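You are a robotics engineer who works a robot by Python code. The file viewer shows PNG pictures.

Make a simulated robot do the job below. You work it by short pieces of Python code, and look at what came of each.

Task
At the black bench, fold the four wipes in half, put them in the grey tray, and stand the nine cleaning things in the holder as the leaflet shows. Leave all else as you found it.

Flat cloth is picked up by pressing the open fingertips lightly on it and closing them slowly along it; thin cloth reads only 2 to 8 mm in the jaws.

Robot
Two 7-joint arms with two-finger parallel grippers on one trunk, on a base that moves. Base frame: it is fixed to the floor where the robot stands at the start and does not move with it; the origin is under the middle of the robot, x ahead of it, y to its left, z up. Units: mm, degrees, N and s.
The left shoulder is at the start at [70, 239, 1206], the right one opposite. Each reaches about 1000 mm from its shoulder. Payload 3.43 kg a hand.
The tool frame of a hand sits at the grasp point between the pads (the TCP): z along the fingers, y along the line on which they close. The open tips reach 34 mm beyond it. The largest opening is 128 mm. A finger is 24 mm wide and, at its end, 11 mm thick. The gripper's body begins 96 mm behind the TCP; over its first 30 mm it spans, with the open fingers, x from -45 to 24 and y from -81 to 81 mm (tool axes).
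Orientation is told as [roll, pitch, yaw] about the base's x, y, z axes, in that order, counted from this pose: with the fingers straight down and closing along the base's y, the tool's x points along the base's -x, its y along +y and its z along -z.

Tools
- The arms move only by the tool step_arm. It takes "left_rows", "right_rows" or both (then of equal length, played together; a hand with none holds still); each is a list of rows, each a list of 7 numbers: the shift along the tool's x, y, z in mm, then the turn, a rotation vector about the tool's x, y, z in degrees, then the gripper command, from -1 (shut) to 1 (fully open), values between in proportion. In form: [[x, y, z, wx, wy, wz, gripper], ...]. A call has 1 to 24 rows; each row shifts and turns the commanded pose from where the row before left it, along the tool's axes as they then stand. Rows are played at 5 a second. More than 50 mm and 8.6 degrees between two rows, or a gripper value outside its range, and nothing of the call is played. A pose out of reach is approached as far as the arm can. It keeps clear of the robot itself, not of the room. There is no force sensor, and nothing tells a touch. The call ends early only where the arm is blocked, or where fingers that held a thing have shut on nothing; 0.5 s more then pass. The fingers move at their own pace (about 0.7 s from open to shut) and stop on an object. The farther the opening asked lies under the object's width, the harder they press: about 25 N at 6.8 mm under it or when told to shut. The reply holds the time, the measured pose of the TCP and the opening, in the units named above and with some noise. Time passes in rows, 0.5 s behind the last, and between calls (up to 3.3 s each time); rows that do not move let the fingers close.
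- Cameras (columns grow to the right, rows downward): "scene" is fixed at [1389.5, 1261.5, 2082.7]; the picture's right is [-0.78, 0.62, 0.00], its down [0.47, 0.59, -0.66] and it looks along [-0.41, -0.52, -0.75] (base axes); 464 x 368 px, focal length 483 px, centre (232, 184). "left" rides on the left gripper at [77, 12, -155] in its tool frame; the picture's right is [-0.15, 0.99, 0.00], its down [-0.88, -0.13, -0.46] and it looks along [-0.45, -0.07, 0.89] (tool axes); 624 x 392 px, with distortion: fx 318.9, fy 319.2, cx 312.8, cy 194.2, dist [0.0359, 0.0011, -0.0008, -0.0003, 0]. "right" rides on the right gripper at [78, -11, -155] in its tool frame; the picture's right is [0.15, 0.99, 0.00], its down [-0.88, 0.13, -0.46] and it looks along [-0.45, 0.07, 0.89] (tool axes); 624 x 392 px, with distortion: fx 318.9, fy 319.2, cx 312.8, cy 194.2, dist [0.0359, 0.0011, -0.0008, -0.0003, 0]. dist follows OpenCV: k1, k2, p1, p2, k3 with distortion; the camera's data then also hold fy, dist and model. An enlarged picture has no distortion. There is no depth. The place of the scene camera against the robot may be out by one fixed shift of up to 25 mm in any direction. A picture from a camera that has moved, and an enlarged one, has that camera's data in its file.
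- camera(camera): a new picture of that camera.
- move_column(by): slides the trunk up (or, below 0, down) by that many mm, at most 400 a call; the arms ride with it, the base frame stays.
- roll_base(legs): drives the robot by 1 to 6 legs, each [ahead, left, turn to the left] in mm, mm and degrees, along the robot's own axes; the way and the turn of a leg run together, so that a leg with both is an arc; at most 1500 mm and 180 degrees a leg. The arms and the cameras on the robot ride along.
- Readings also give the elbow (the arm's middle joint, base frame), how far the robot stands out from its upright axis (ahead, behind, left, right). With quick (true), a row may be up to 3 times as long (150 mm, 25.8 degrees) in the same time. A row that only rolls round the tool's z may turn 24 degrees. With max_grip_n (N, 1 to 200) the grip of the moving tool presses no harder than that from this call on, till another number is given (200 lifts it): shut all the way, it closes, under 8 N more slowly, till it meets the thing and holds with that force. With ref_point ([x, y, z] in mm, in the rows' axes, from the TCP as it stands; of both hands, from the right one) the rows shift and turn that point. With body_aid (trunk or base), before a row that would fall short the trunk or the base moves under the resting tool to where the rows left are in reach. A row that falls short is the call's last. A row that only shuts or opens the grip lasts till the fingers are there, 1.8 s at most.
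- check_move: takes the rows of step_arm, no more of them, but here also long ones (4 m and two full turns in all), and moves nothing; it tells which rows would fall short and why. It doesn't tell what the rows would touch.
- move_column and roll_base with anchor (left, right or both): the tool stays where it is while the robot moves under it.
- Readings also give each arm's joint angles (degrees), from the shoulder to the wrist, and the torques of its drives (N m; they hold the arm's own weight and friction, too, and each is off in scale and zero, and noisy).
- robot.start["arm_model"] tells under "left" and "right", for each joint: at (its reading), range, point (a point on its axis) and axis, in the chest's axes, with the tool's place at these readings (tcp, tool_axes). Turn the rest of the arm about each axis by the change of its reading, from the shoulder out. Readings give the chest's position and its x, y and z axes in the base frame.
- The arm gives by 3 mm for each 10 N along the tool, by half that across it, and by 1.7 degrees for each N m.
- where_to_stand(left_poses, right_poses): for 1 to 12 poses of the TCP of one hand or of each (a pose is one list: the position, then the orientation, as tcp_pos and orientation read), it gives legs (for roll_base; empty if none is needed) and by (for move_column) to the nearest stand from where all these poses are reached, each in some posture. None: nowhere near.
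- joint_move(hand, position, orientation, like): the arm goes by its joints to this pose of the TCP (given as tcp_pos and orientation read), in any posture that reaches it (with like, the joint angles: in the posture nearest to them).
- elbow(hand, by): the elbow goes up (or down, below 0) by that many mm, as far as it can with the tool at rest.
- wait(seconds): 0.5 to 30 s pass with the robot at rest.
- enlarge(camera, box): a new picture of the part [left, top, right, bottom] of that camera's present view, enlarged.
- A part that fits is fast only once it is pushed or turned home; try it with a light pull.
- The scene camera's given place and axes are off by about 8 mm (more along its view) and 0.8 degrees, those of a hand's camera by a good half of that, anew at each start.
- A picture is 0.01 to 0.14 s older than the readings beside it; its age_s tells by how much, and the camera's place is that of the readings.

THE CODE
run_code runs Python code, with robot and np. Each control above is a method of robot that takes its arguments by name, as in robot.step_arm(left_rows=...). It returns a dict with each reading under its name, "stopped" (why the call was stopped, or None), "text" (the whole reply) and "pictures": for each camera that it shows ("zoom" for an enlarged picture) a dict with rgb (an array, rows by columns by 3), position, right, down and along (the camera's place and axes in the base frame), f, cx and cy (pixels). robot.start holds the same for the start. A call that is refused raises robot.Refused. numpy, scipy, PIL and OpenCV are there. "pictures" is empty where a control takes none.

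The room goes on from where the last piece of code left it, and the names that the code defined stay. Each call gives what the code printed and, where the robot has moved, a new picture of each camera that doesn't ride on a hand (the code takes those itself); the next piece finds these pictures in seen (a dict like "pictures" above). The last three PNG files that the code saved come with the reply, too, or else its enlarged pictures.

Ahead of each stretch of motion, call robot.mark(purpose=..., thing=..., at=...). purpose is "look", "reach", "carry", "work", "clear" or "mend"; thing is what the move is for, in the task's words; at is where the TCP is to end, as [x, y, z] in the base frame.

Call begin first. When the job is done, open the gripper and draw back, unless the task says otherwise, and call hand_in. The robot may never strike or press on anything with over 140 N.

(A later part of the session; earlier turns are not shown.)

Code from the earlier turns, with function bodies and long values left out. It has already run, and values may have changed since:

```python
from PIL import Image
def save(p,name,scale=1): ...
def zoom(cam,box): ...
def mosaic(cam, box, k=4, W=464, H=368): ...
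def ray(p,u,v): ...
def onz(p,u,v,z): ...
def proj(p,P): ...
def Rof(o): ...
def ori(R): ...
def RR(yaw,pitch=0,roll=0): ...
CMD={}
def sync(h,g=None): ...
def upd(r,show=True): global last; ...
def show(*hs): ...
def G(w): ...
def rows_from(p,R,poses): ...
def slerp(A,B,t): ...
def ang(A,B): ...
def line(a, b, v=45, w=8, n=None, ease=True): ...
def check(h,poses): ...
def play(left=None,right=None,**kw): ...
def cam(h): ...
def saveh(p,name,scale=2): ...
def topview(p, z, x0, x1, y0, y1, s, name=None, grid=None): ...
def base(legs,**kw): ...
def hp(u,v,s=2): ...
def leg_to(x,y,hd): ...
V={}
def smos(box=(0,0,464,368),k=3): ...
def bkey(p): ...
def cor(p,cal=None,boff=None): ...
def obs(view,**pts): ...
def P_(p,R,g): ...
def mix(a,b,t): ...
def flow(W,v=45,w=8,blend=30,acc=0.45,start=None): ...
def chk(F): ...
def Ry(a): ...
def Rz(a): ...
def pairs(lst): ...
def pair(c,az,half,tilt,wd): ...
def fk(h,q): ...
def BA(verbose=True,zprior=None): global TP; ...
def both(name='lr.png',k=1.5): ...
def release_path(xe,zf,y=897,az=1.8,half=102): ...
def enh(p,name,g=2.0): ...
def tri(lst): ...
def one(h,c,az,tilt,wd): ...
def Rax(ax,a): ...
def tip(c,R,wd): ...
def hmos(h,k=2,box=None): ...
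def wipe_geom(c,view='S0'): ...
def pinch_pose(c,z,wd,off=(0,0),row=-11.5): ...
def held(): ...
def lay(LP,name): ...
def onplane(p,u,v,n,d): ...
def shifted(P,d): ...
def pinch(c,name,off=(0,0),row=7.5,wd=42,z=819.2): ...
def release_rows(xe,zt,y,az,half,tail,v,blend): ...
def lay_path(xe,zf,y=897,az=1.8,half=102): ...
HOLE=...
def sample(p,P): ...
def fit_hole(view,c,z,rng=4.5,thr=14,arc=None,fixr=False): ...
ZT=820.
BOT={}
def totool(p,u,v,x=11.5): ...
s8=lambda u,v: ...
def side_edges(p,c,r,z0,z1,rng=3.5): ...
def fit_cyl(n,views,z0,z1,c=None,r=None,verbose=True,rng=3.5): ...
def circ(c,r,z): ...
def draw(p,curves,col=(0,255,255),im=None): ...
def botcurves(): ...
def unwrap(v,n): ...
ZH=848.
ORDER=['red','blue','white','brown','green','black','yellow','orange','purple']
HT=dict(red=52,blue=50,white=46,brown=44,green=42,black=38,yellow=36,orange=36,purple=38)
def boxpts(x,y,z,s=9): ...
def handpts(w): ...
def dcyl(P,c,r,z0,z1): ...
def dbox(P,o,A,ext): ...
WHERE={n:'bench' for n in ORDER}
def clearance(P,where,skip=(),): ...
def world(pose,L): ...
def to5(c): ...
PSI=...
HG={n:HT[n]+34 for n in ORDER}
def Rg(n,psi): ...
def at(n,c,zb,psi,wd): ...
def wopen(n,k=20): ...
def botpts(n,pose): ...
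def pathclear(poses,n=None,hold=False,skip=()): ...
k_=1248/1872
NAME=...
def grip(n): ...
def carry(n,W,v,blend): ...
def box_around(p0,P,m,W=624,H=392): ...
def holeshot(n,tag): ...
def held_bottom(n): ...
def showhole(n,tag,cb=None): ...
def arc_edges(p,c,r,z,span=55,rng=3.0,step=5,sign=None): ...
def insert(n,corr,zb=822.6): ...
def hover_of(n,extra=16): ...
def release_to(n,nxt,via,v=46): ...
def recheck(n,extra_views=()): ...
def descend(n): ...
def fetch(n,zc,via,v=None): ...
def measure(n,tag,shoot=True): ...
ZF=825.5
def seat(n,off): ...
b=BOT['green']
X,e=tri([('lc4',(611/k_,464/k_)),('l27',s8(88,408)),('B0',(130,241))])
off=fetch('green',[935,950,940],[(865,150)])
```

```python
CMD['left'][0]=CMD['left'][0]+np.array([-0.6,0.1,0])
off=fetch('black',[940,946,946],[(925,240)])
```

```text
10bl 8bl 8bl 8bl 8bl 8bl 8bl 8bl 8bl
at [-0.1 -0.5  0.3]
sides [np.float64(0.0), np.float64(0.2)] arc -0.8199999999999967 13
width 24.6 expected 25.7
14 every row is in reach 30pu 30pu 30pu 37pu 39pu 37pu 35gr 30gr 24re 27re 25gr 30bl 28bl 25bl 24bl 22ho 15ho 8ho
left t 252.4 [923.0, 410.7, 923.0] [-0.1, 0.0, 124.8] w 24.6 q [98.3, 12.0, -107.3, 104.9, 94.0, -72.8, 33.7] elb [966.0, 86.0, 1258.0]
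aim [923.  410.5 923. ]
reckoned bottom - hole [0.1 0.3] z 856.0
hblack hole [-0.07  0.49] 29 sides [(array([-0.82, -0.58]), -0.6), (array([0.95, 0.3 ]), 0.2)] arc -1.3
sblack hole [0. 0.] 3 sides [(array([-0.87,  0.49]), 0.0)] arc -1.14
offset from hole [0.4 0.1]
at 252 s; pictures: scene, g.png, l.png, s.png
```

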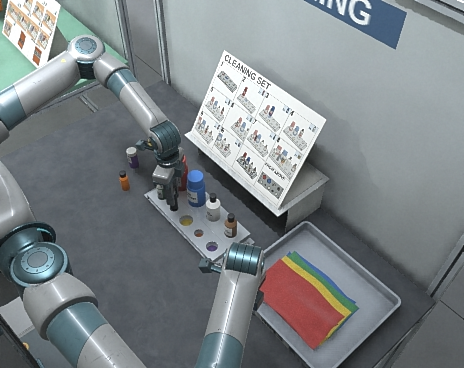

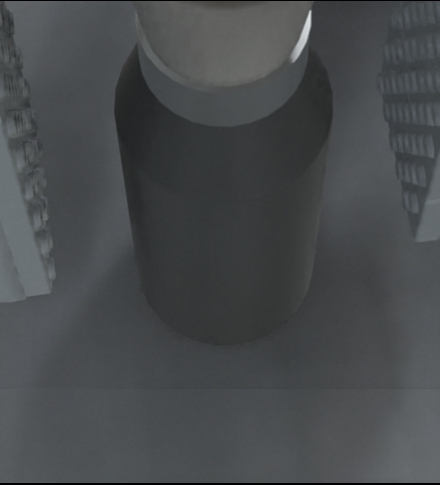

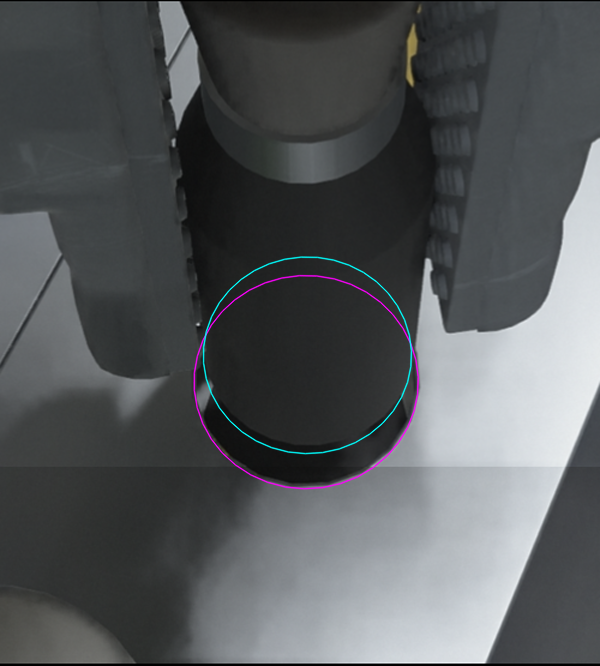

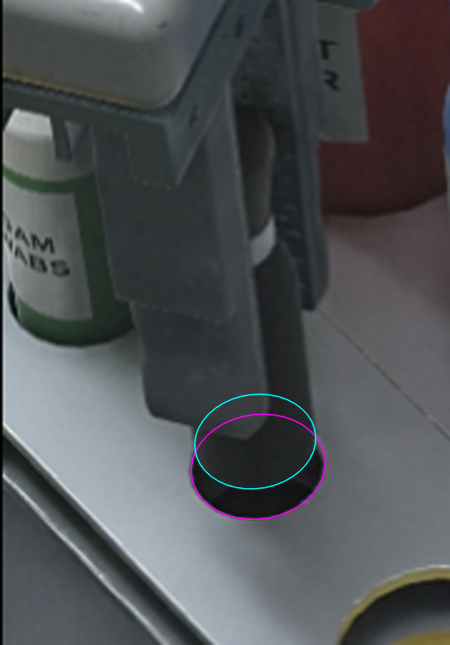

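```python
print('end clearance',clearance(world(at('black',HOLE['black'],ZF-1,PSI['black'][1],0),handpts(37)),WHERE,skip=('black',)))
if seat('black',off):
    if release_to('black','yellow',[P_([922,245,985],RR(100),G(50))]): recheck('yellow',['l28','l29','lc1','lc2','lc4'])
```

```text
end clearance (np.float64(9.5), 'holder')
left t 253.9 [922.9, 410.7, 893.4] [-0.1, 0.0, 124.9] w 24.6 q [96.1, 11.4, -109.5, 104.0, 91.5, -70.7, 34.1] elb [963.0, 91.0, 1241.0]
lag [0.3 0.3 1.6] [25.99, 1.85, 8.57, 1.25, -0.14, 0.34, 0.1]
15 every row is in reach 4bl 4bl 4bl 4bl 4bl 4bl 16bl 21bl 21re 15re 18re 28re 32pu 27pu 25pu 25ye 20ye 18ye 18ye
left t 258.2 [809.0, 118.6, 936.0] [0.0, 0.0, 75.9] w 61.6 q [98.2, 41.0, -107.5, 93.6, 95.4, -77.5, -55.1] elb [1054.0, -109.0, 1243.0]
yellow [807.7 117.2] dia 41.1 hole 43.6 [('lc6', 0.4), ('lc6', -0.5), ('Bc6', 0.2), ('Bc6', -0.1), ('l28', -0.0), ('l29', -0.6), ('lc1', -0.2), ('lc2', 0.2), ('lc2', 0.0), ('lc4', -0.0), ('lc4', 0.1)]
edges [np.float64(-0.8), np.float64(0.0), np.float64(0.0)] shift [-0.3 -0.2]
in place: True
at 258 s; pictures: scene, l.png, s.png
```

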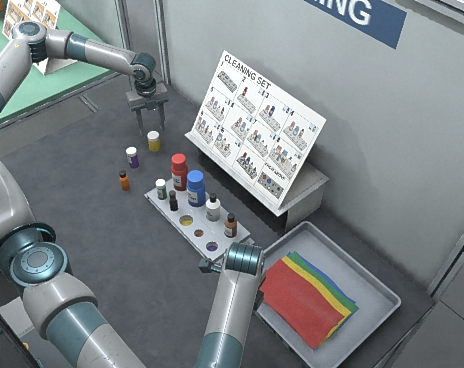

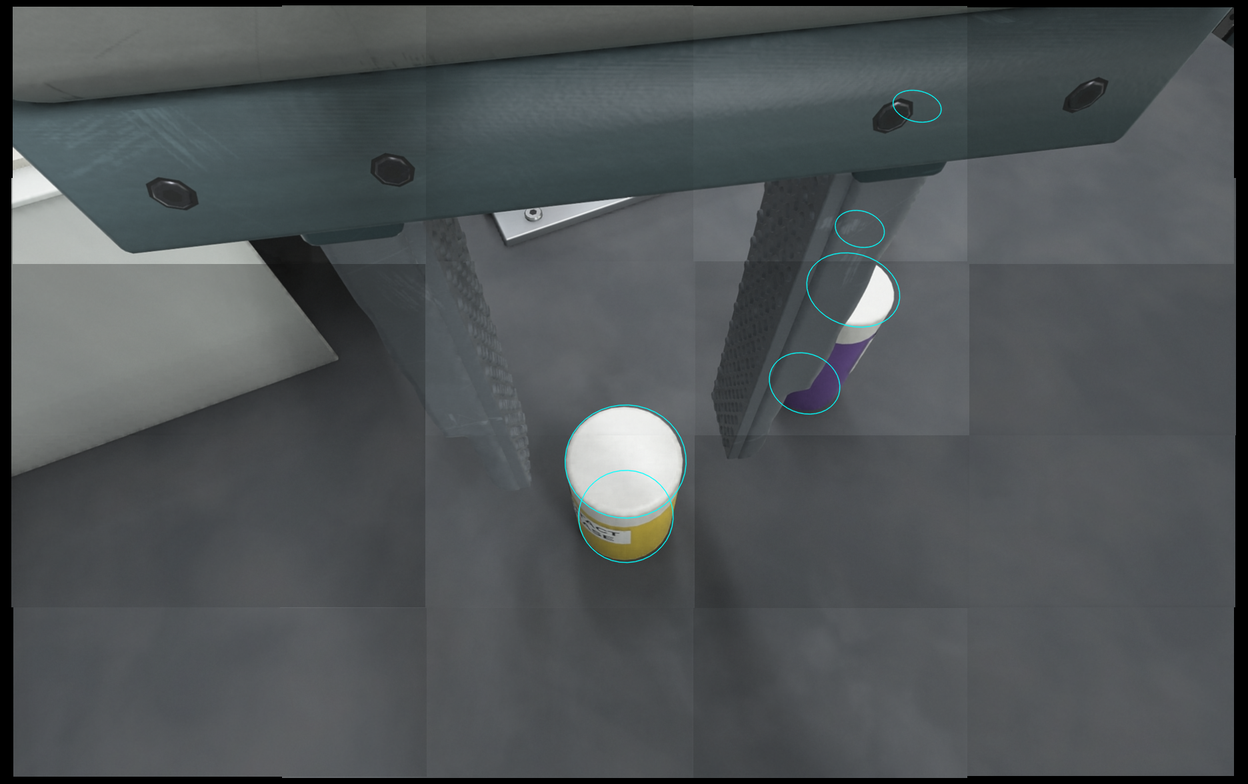

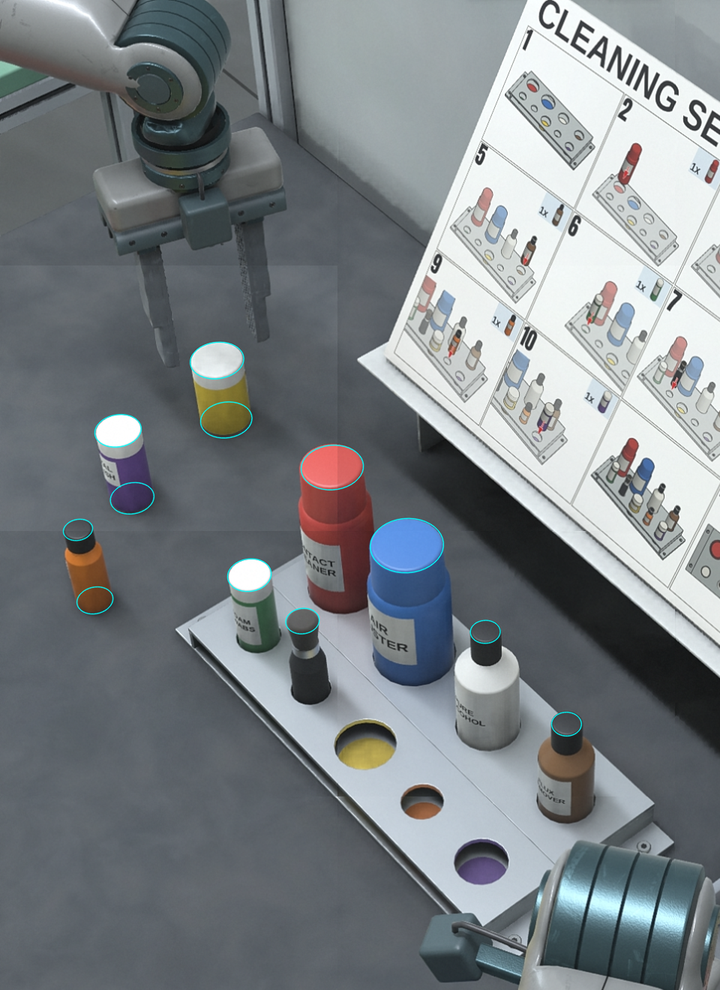

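```python
n='yellow'; b=BOT[n]; b['r']=20.55; b['rc']=20.8; PSI[n]=(76,238); ps,pe=PSI[n]
if descend(n) and grip(n):
    W=[at(n,b['c'],845,ps,0),at(n,b['c']+[8,8],935,ps+24,0),at(n,[940,250],952,ps+82,0),at(n,[945,410],952,ps+138,0),at(n,HOLE[n],945,pe,0),at(n,HOLE[n],ZH+8,pe,0)]
    F=flow({'left':W},v=[36,40,47,47,47,36],w=8.5,blend=[12,45,100,50,30],acc=0.55); pc=pathclear(F['left'],n,True); n_,txt=chk(F); print(n_,txt,pc)
    if txt=='every row is in reach' and '-' not in pc:
        robot.mark(purpose='carry',thing=NAME[n],at=at(n,HOLE[n],ZF,pe,0)[0].tolist())
        k=len(F['left']) if n_<=24 else n_-4 if n_<=28 else 24
        r=play(left=F['left'][:k])
        if k<n_ and not r.get('stopped'): play(left=F['left'][k:])
        show('left'); WHERE.pop(n); off=measure(n,n)
```

```text
10ye 9ye 9ye 9ye 9ye
at [-0.3  0.2  0.1]
sides [np.float64(0.3), np.float64(-0.4)] arc -0.9799999999999969 13
width 39.8 expected 41.6
23 every row is in reach 38gr 36gr 36gr 36gr 36gr 36bl 30bl 28bl 28bl 27bl 27bl 26bl 25bl 24bl 27bl 25bl 31bl 30bl 27ho 17ho 8ho
left t 265.7 [922.2, 474.9, 925.9] [0.0, -0.1, -122.1] w 39.8 q [106.0, 0.6, -115.9, 97.8, 103.8, -63.2, 146.0] elb [969.0, 170.0, 1309.0]
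reckoned bottom - hole [1.1 0.2] z 855.9
hyellow hole [-0.03  0.47] 29 sides [(array([ 0.9 , -0.43]), 0.0), (array([-0.59,  0.81]), -0.3)] arc -1.14
syellow hole [0. 0.] 7 sides [(array([ 0.87, -0.49]), 0.2), (array([-0.85,  0.53]), -0.6)] arc -2.42
offset from hole [ 1.2 -0.2]
at 266 s; pictures: scene, g.png, l.png, s.png
```

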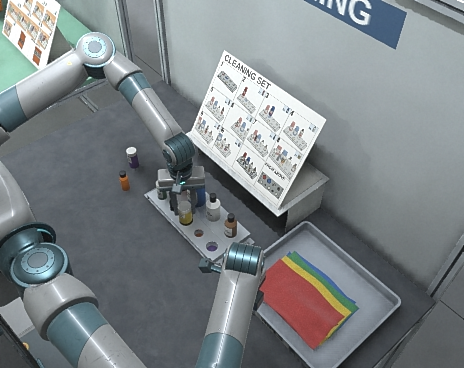

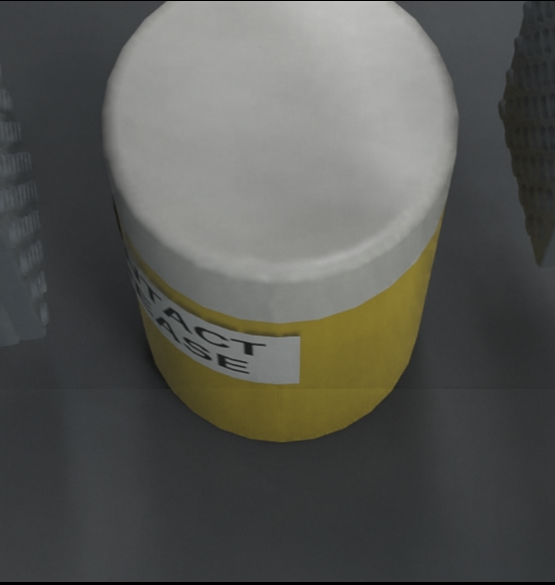

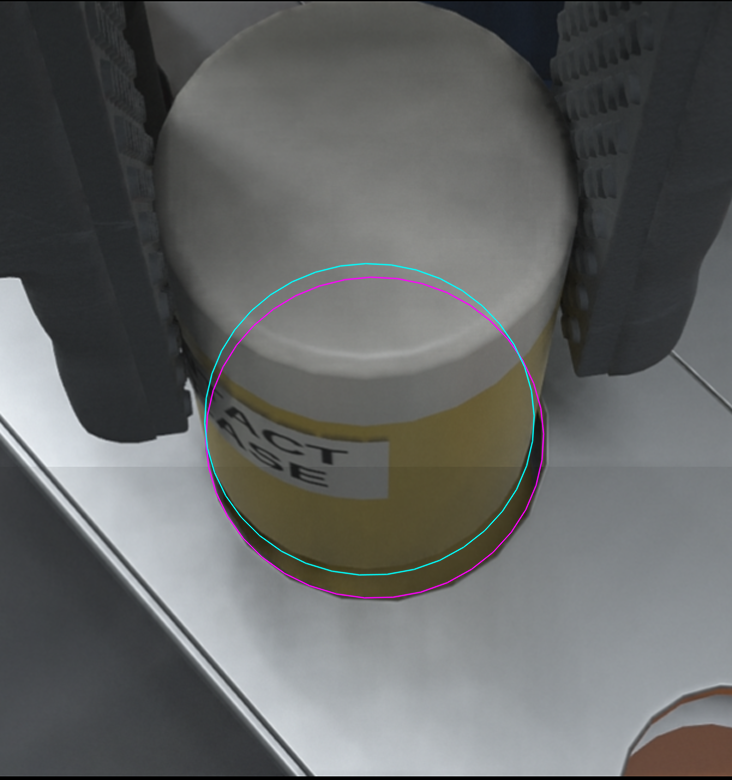

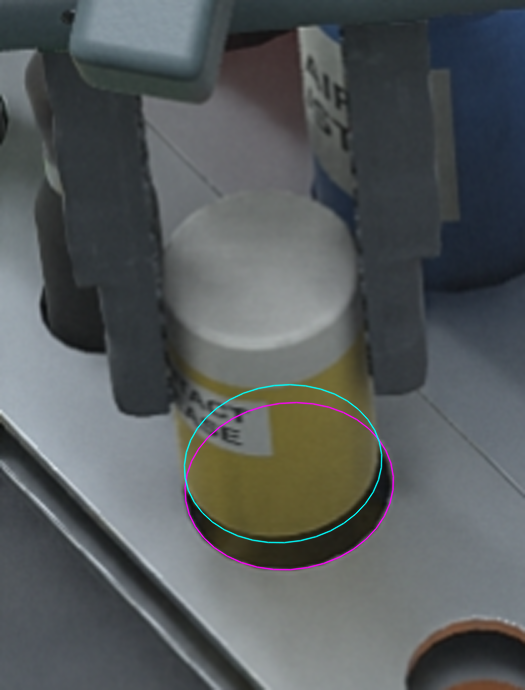

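```python
if seat('yellow',off):
    if release_to('yellow','orange',[P_([975,360,985],RR(210),G(50))]): recheck('orange',['l28','r22','lc3','lc5'])
```

```text
left t 267.3 [920.5, 475.0, 895.9] [0.0, -0.1, -122.1] w 39.8 q [103.2, 0.0, -117.5, 96.8, 101.1, -61.7, 146.5] elb [964.0, 174.0, 1288.0]
lag [0.7 0.2 1.1] [25.86, 3.25, 8.06, 0.64, -0.14, 0.49, -0.09]
14 every row is in reach 5ye 5ye 5ye 5ye 17ye 27wh 29wh 28bl 30bl 30bl 27bl 26bl 25bl 29bl 33gr 28gr 29gr 36gr 28or 24or 20or 18or 18or
left t 271.1 [992.8, 219.2, 948.9] [0.3, 0.1, -178.0] w 46.9 q [110.9, 37.1, -119.8, 129.5, 92.6, -66.9, 87.4] elb [1053.0, -87.0, 1318.0]
orange [990.7 219.9] dia 27.2 hole 29.6 [('lc7', 0.1), ('lc7', 0.1), ('Bc7', 0.6), ('Bc7', -0.4), ('l28', -0.1), ('l28', 0.0), ('r22', 1.1), ('r22', -1.0), ('lc3', 0.1), ('lc3', -0.5), ('lc5', 0.1), ('lc5', -0.1)]
edges [np.float64(-1.0), np.float64(1.4), np.float64(0.3), np.float64(0.1)] shift [-0.   1.2]
in place: True
at 271 s; pictures: scene, l.png, s.png
```

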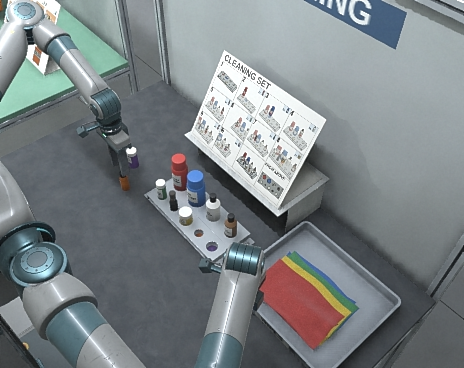

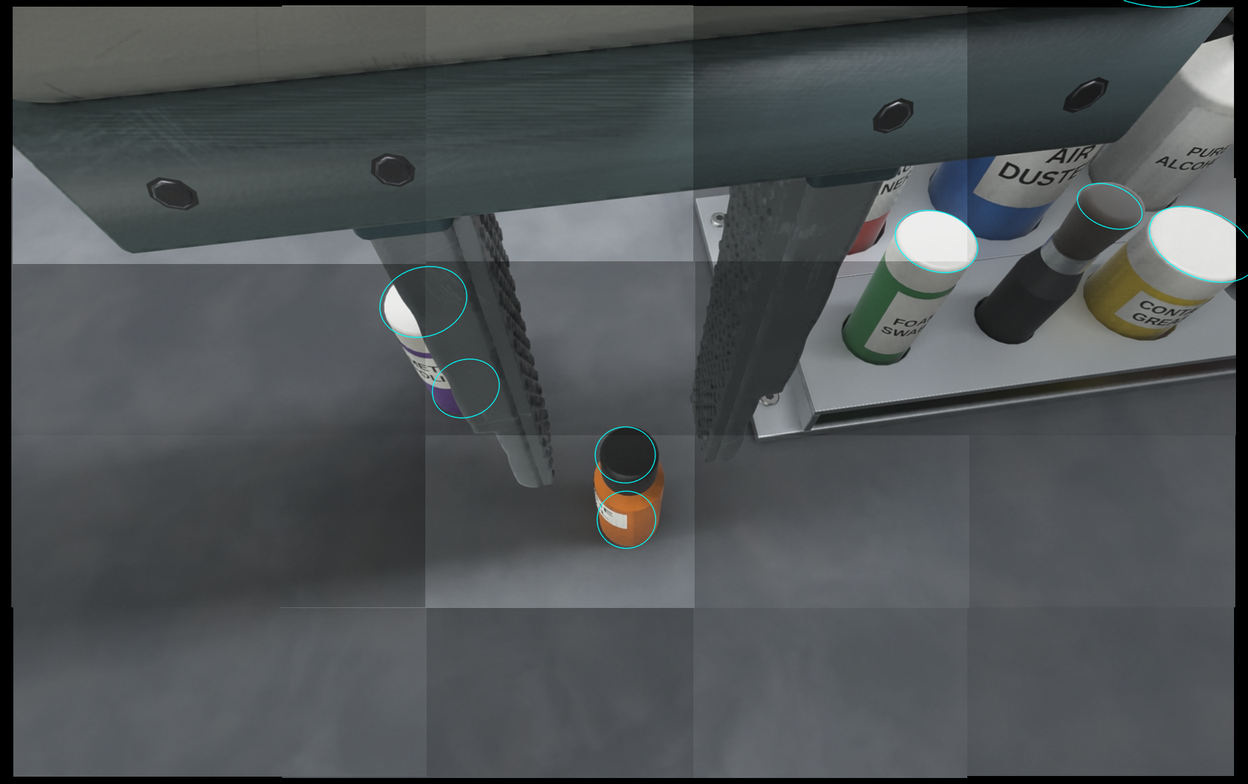

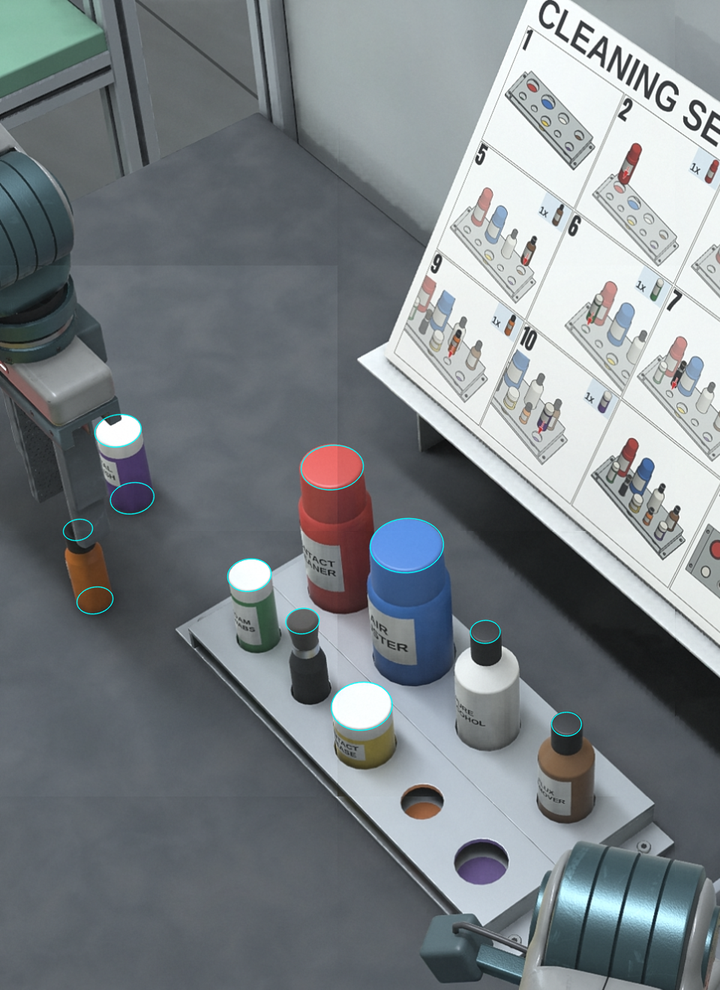

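```python
HT['orange']=33; HG['orange']=67; BOT['orange']['r']=13.55
CMD['left'][0]=CMD['left'][0]+np.array([0.7,0.1,0])
off=fetch('orange',[890,915,912],[(990,470)])
```

```text
11or 9or 9or 9or 9or 9or 9or
at [ 0.1  0.2 -0.2]
sides [np.float64(-0.2), np.float64(0.1)] arc -1.059999999999997 13
width 25.4 expected 27.1
13 every row is in reach 39gr 36gr 39gr 36bl 36bl 31ye 28ye 24ye 25ye 22ye 28ye 28ye 21ho 14ho 8ho
left t 277.1 [919.1, 538.8, 922.4] [0.2, 0.0, -110.1] w 25.4 q [104.5, -7.5, -114.9, 88.3, 106.8, -64.5, 156.5] elb [972.0, 231.0, 1297.0]
aim [919.2 538.4 923. ]
reckoned bottom - hole [0.1 0.3] z 855.4
horange hole [-0.1   0.69] 29 sides [(array([ 0.95, -0.32]), -0.3), (array([-0.8,  0.6]), -0.2)] arc -0.74
sorange hole [0. 0.] 14 sides [] arc -1.62
offset from hole [0.4 0.1]
at 277 s; pictures: scene, g.png, l.png, s.png
```

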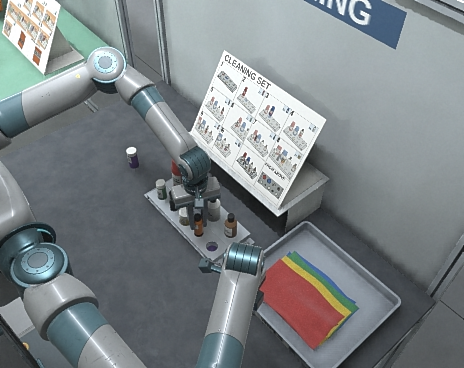

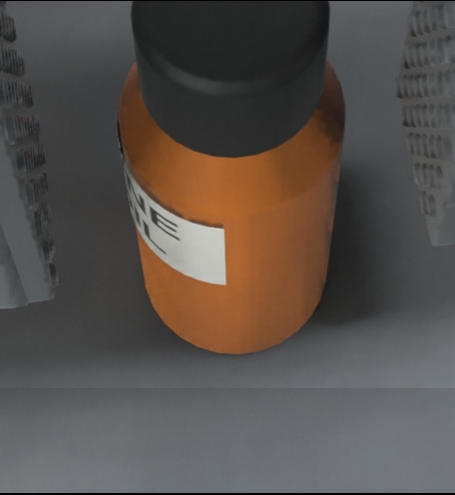

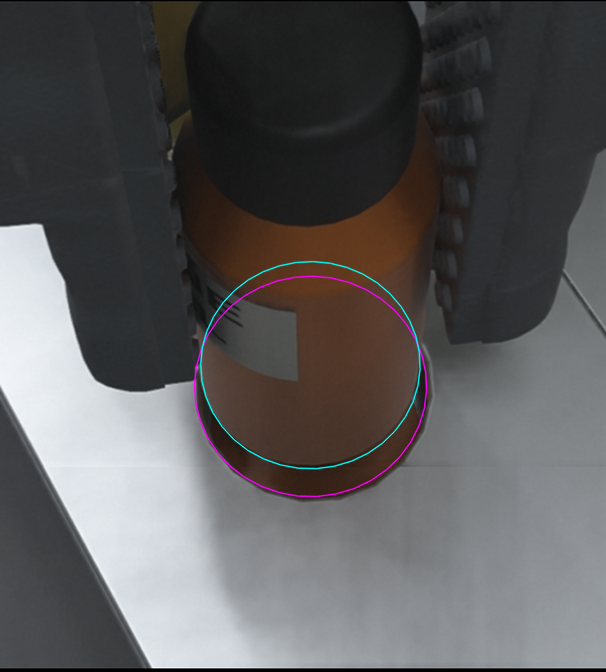

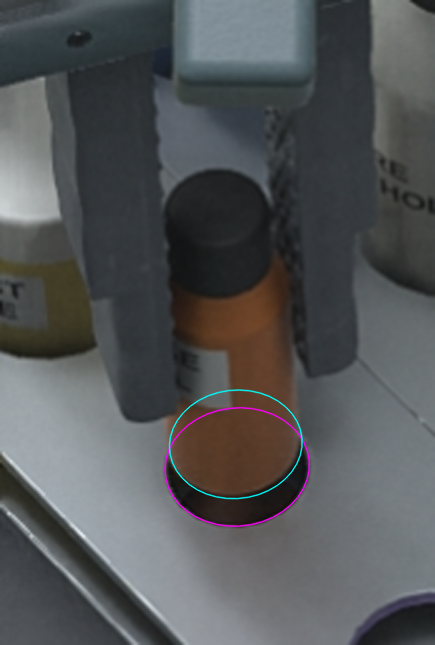

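```python
if seat('orange',off):
    if release_to('orange','purple',[P_([945,330,988],RR(232),G(48))]): recheck('purple',['l27','l28','lc3','lc5'])
```

```text
left t 278.6 [918.8, 538.7, 893.1] [0.2, -0.1, -110.1] w 25.4 q [101.9, -8.2, -116.6, 87.4, 104.5, -63.0, 157.1] elb [969.0, 235.0, 1277.0]
lag [-0.   0.4  1.3] [24.84, 4.03, 6.92, 0.2, 0.03, 0.39, -0.02]
17 every row is in reach 4or 4or 4or 4or 4or 16or 27wh 24wh 25wh 33wh 34bl 26bl 24bl 30bl 30bl 29bl 32re 30re 30gr 30gr 39gr 39pu 28pu 23pu 19pu 18pu 18pu
left t 283.1 [914.3, 145.8, 945.0] [-0.1, 0.0, -144.9] w 54.6 q [110.5, 43.5, -122.0, 115.8, 96.2, -67.8, 99.9] elb [1081.0, -126.0, 1305.0]
purple [913.4 145.8] dia 34.4 hole 36.6 [('lc8', -0.2), ('lc8', 0.1), ('Bc8', 0.2), ('Bc8', -0.9), ('l27', 0.2), ('l27', -0.3), ('l28', 0.2), ('l28', -2.0), ('lc3', 0.2), ('lc3', -0.2), ('lc5', 0.1), ('lc5', -2.2)]
edges [np.float64(-0.5), np.float64(1.0), np.float64(0.2), np.float64(-0.3)] shift [-0.1  0.6]
in place: True
at 283 s; pictures: scene, l.png, s.png
```

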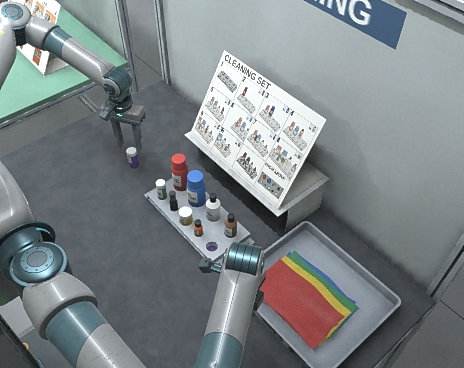

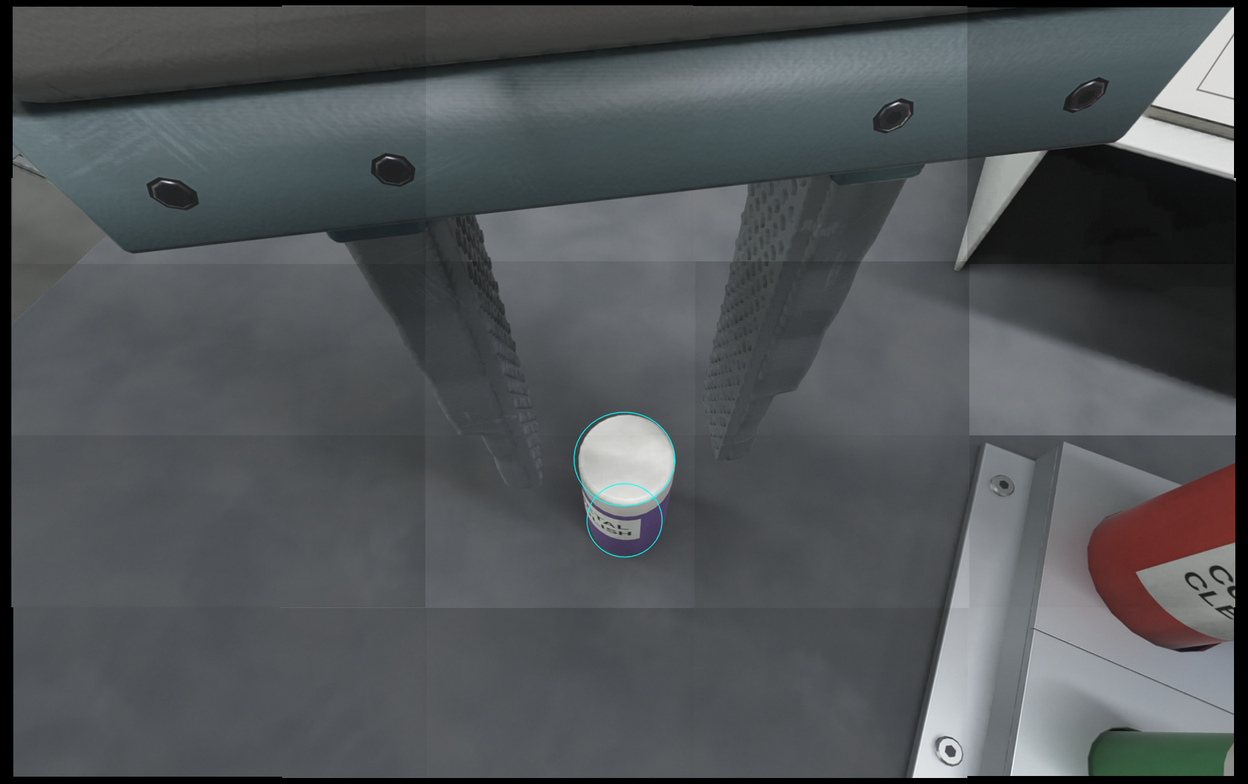

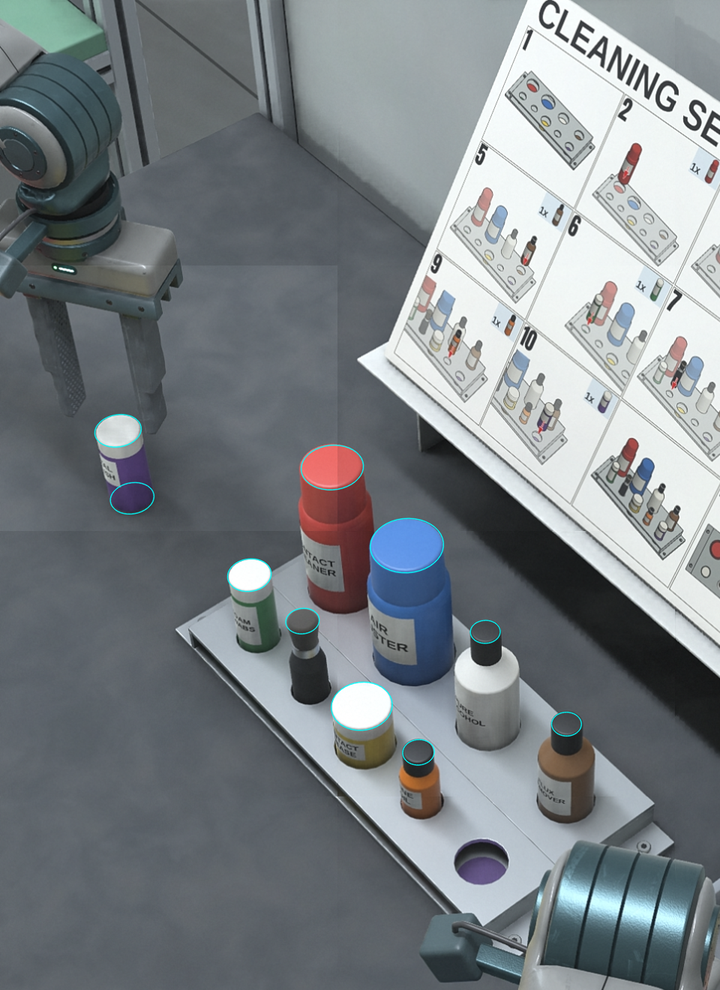

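```python
off=fetch('purple',[945,952,935],[(945,400)])
```

```text
9pu 9pu 9pu 9pu 9pu
at [0.3 0.3 0.3]
sides [np.float64(-2.4), np.float64(0.4)] arc -0.7399999999999967 13
width 32.8 expected 35.0
17 every row is in reach 34gr 34gr 34gr 28bl 25bl 25bl 24bl 33bl 38or 36or 34or 29or 32or 29or 30br 30br 21ho 14ho 8ho
left t 289.7 [917.8, 603.2, 927.0] [0.1, -0.2, -128.3] w 32.8 q [103.7, -15.8, -113.9, 77.4, 110.2, -66.9, 135.8] elb [985.0, 292.0, 1287.0]
aim [917.2 602.4 928. ]
reckoned bottom - hole [0.6 0.5] z 855.0
hpurple hole [0.   0.38] 29 sides [(array([ 0.83, -0.56]), 0.4), (array([-0.54,  0.84]), -0.5)] arc -1.38
spurple hole [0.04 0.13] 17 sides [] arc -2.1
offset from hole [ 0.8 -0.2]
at 290 s; pictures: scene, g.png, l.png, s.png
```

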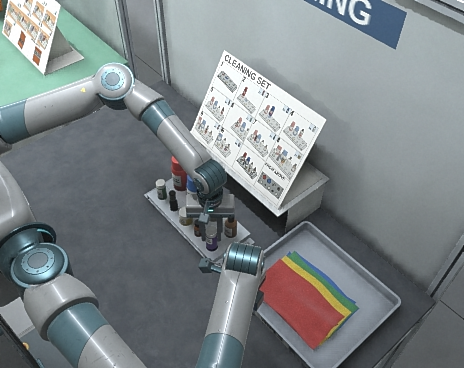

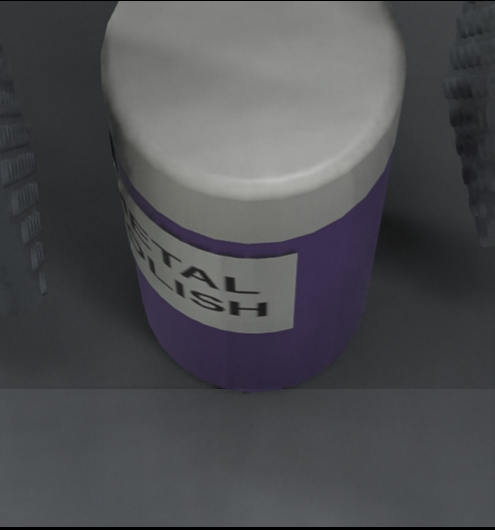

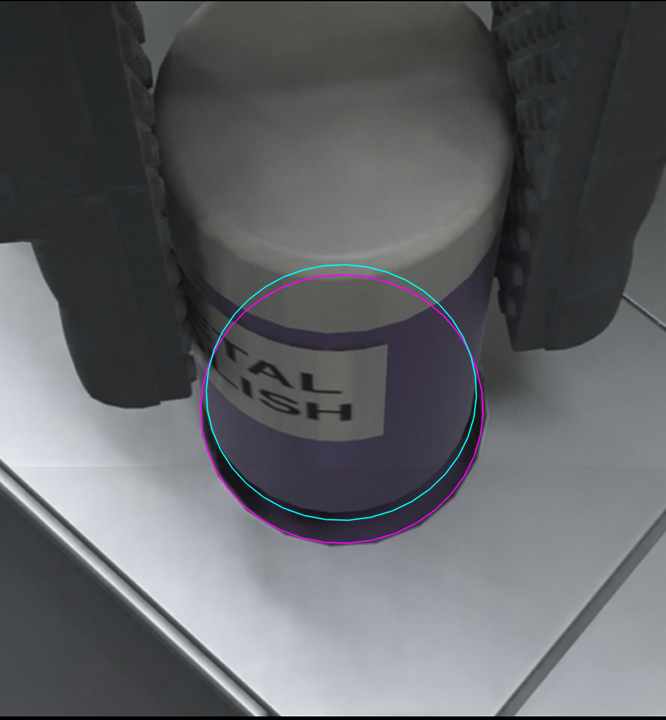

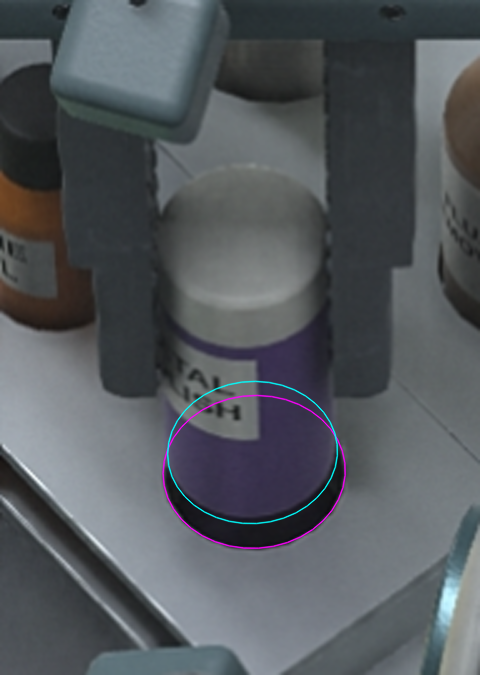

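```python
n='purple'
if seat(n,off):
    WHERE[n]='holder'; p_,R_,_=CMD['left']; p_=np.array([p_[0],p_[1],ZF+HG[n]]); go=G(wopen(n,11))
    end=P_([1040,460,1080],RR(200),1)
    F=flow({'left':[(np.array([p_[0],p_[1],985]),R_,go),end]},v=[36,42],blend=25,start={'left':(p_,R_,go)})
    Lp=[(p_,R_,G(wopen(n,3))),(p_,R_,go),(p_,R_,go)]+F['left']
    pr,Rr,gr=CMD['right']; m=len(Lp); Rp=[(pr,Rr,gr+(1-gr)*max(0,min(1,(i-5)/(m-7)))) for i in range(m)]
    pc=pathclear(Lp[2:],skip=('holder',)); n_,txt=chk({'left':Lp}); print(n_,txt,pc)
    if txt=='every row is in reach' and '-' not in pc:
        robot.mark(purpose='clear',thing=NAME[n],at=end[0].tolist())
        play(left=Lp,right=Rp); show()
        V['lend']=hmos('left',3); V['Send']=smos((0,0,464,368),3); V['Hend']=smos((135,140,265,275),6)
        cur=[circ(HOLE[m],BOT[m]['rc'],ZF+BOT[m]['h']) for m in ORDER]
        Image.fromarray(draw(cor(V['Hend']),cur)).save('s.png'); save(V['Send'],'s2.png'); save(V['lend'],'l.png',0.7)
```

```text
left t 291.3 [916.7, 602.9, 897.7] [0.1, -0.2, -128.3] w 32.8 q [100.9, -16.4, -115.6, 76.5, 108.1, -65.4, 136.1] elb [982.0, 295.0, 1267.0]
lag [0.3 0.2 0.9] [24.68, 4.33, 7.59, 0.55, 0.24, 0.3, 0.05]
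12 every row is in reach 5pu 5pu 5pu 5pu 10pu 26br 29br
left t 294.6 [1040.6, 460.5, 1079.6] [-0.2, -0.4, -160.0] w 127.8 q [119.6, 5.8, -100.7, 116.5, 113.6, -71.3, 121.9] elb [1010.0, 135.0, 1412.0]
right t 294.6 [1048.0, 892.7, 1019.7] [0.0, -0.2, 109.8] w 128.0 q [85.3, 92.2, -76.0, 127.4, -84.6, 97.3, -72.1] elb [1336.0, 1068.0, 1212.0]
at 295 s; pictures: scene, s.png, s2.png, l.png
```

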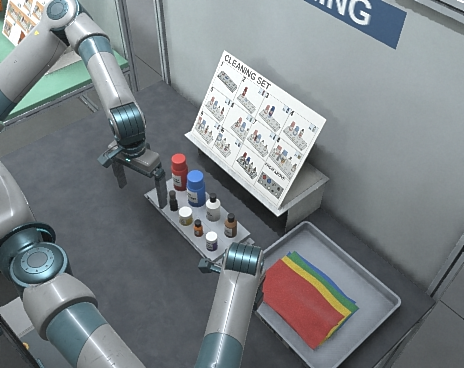

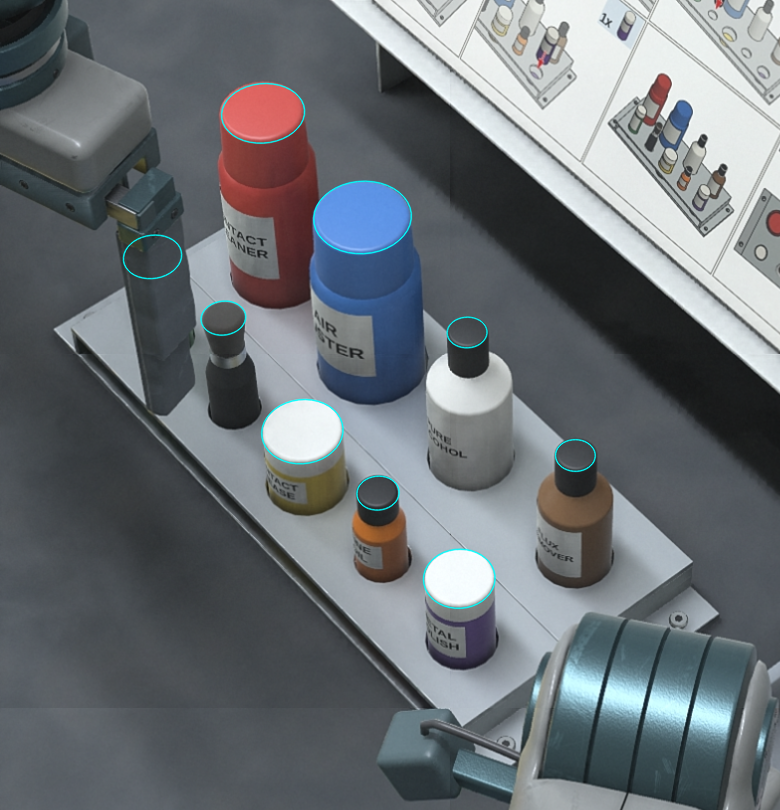

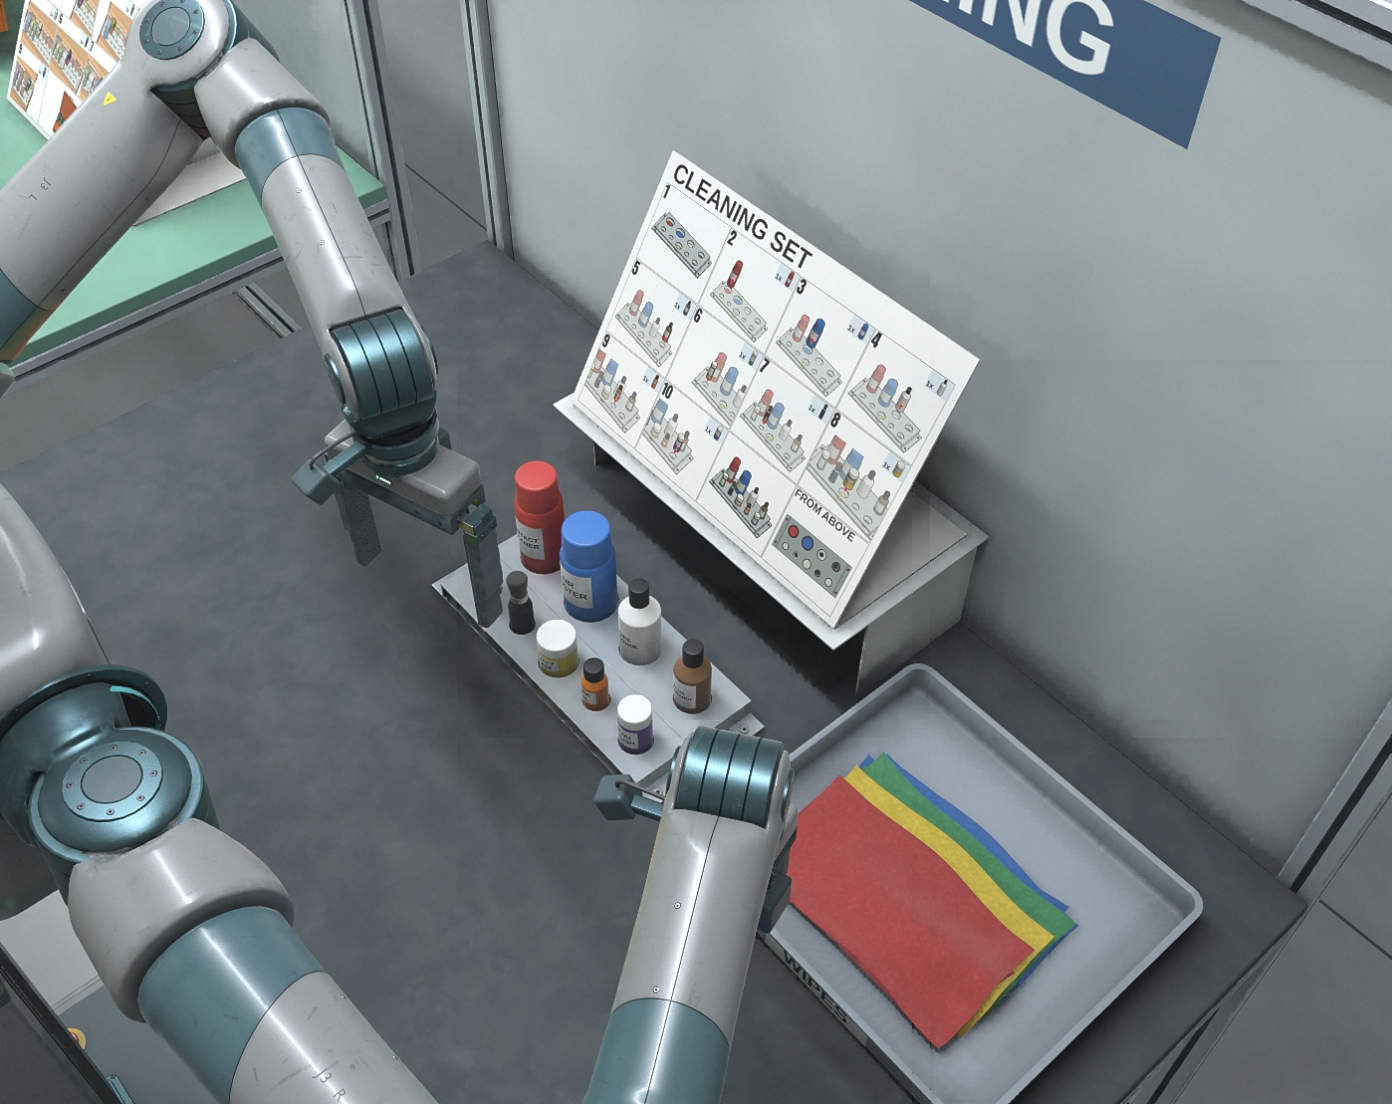

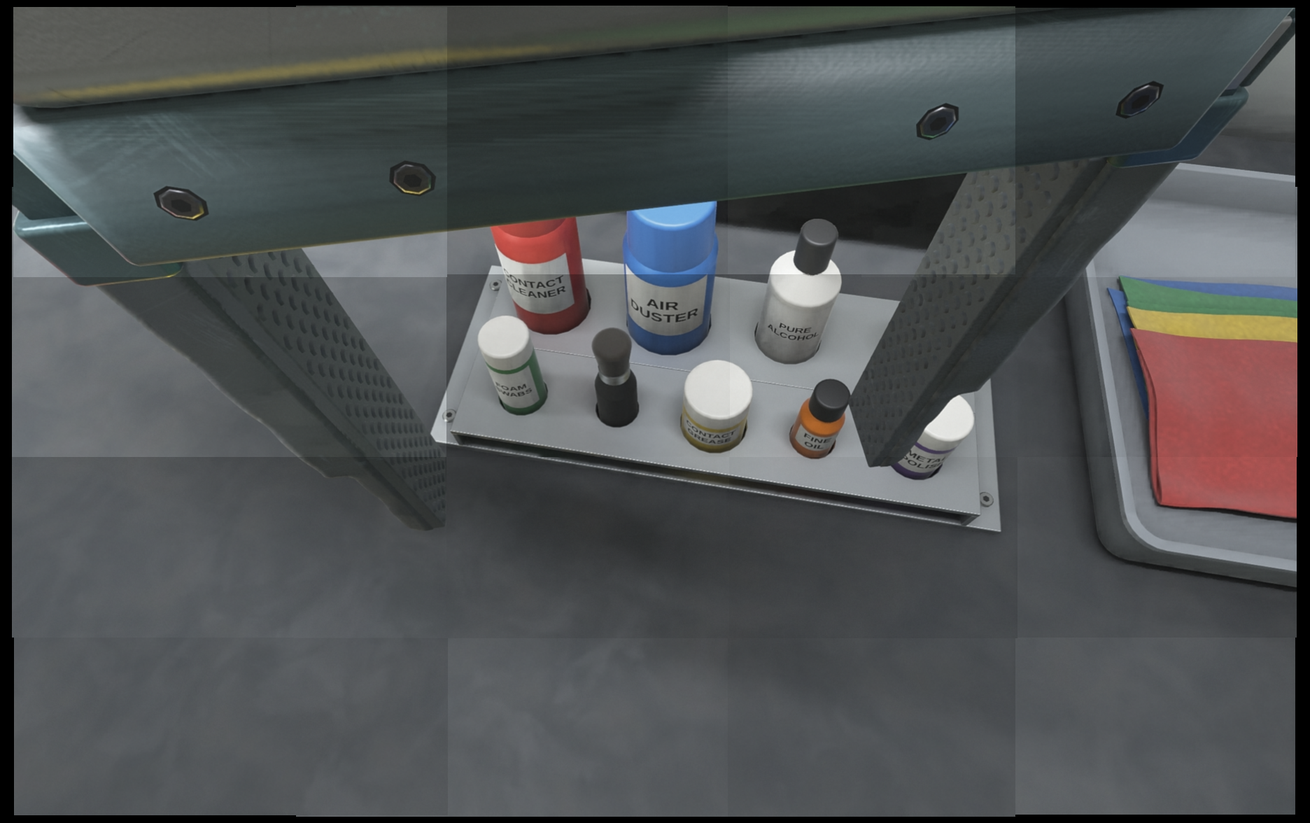

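Request:
hand_in()

```text
Handed in.
```

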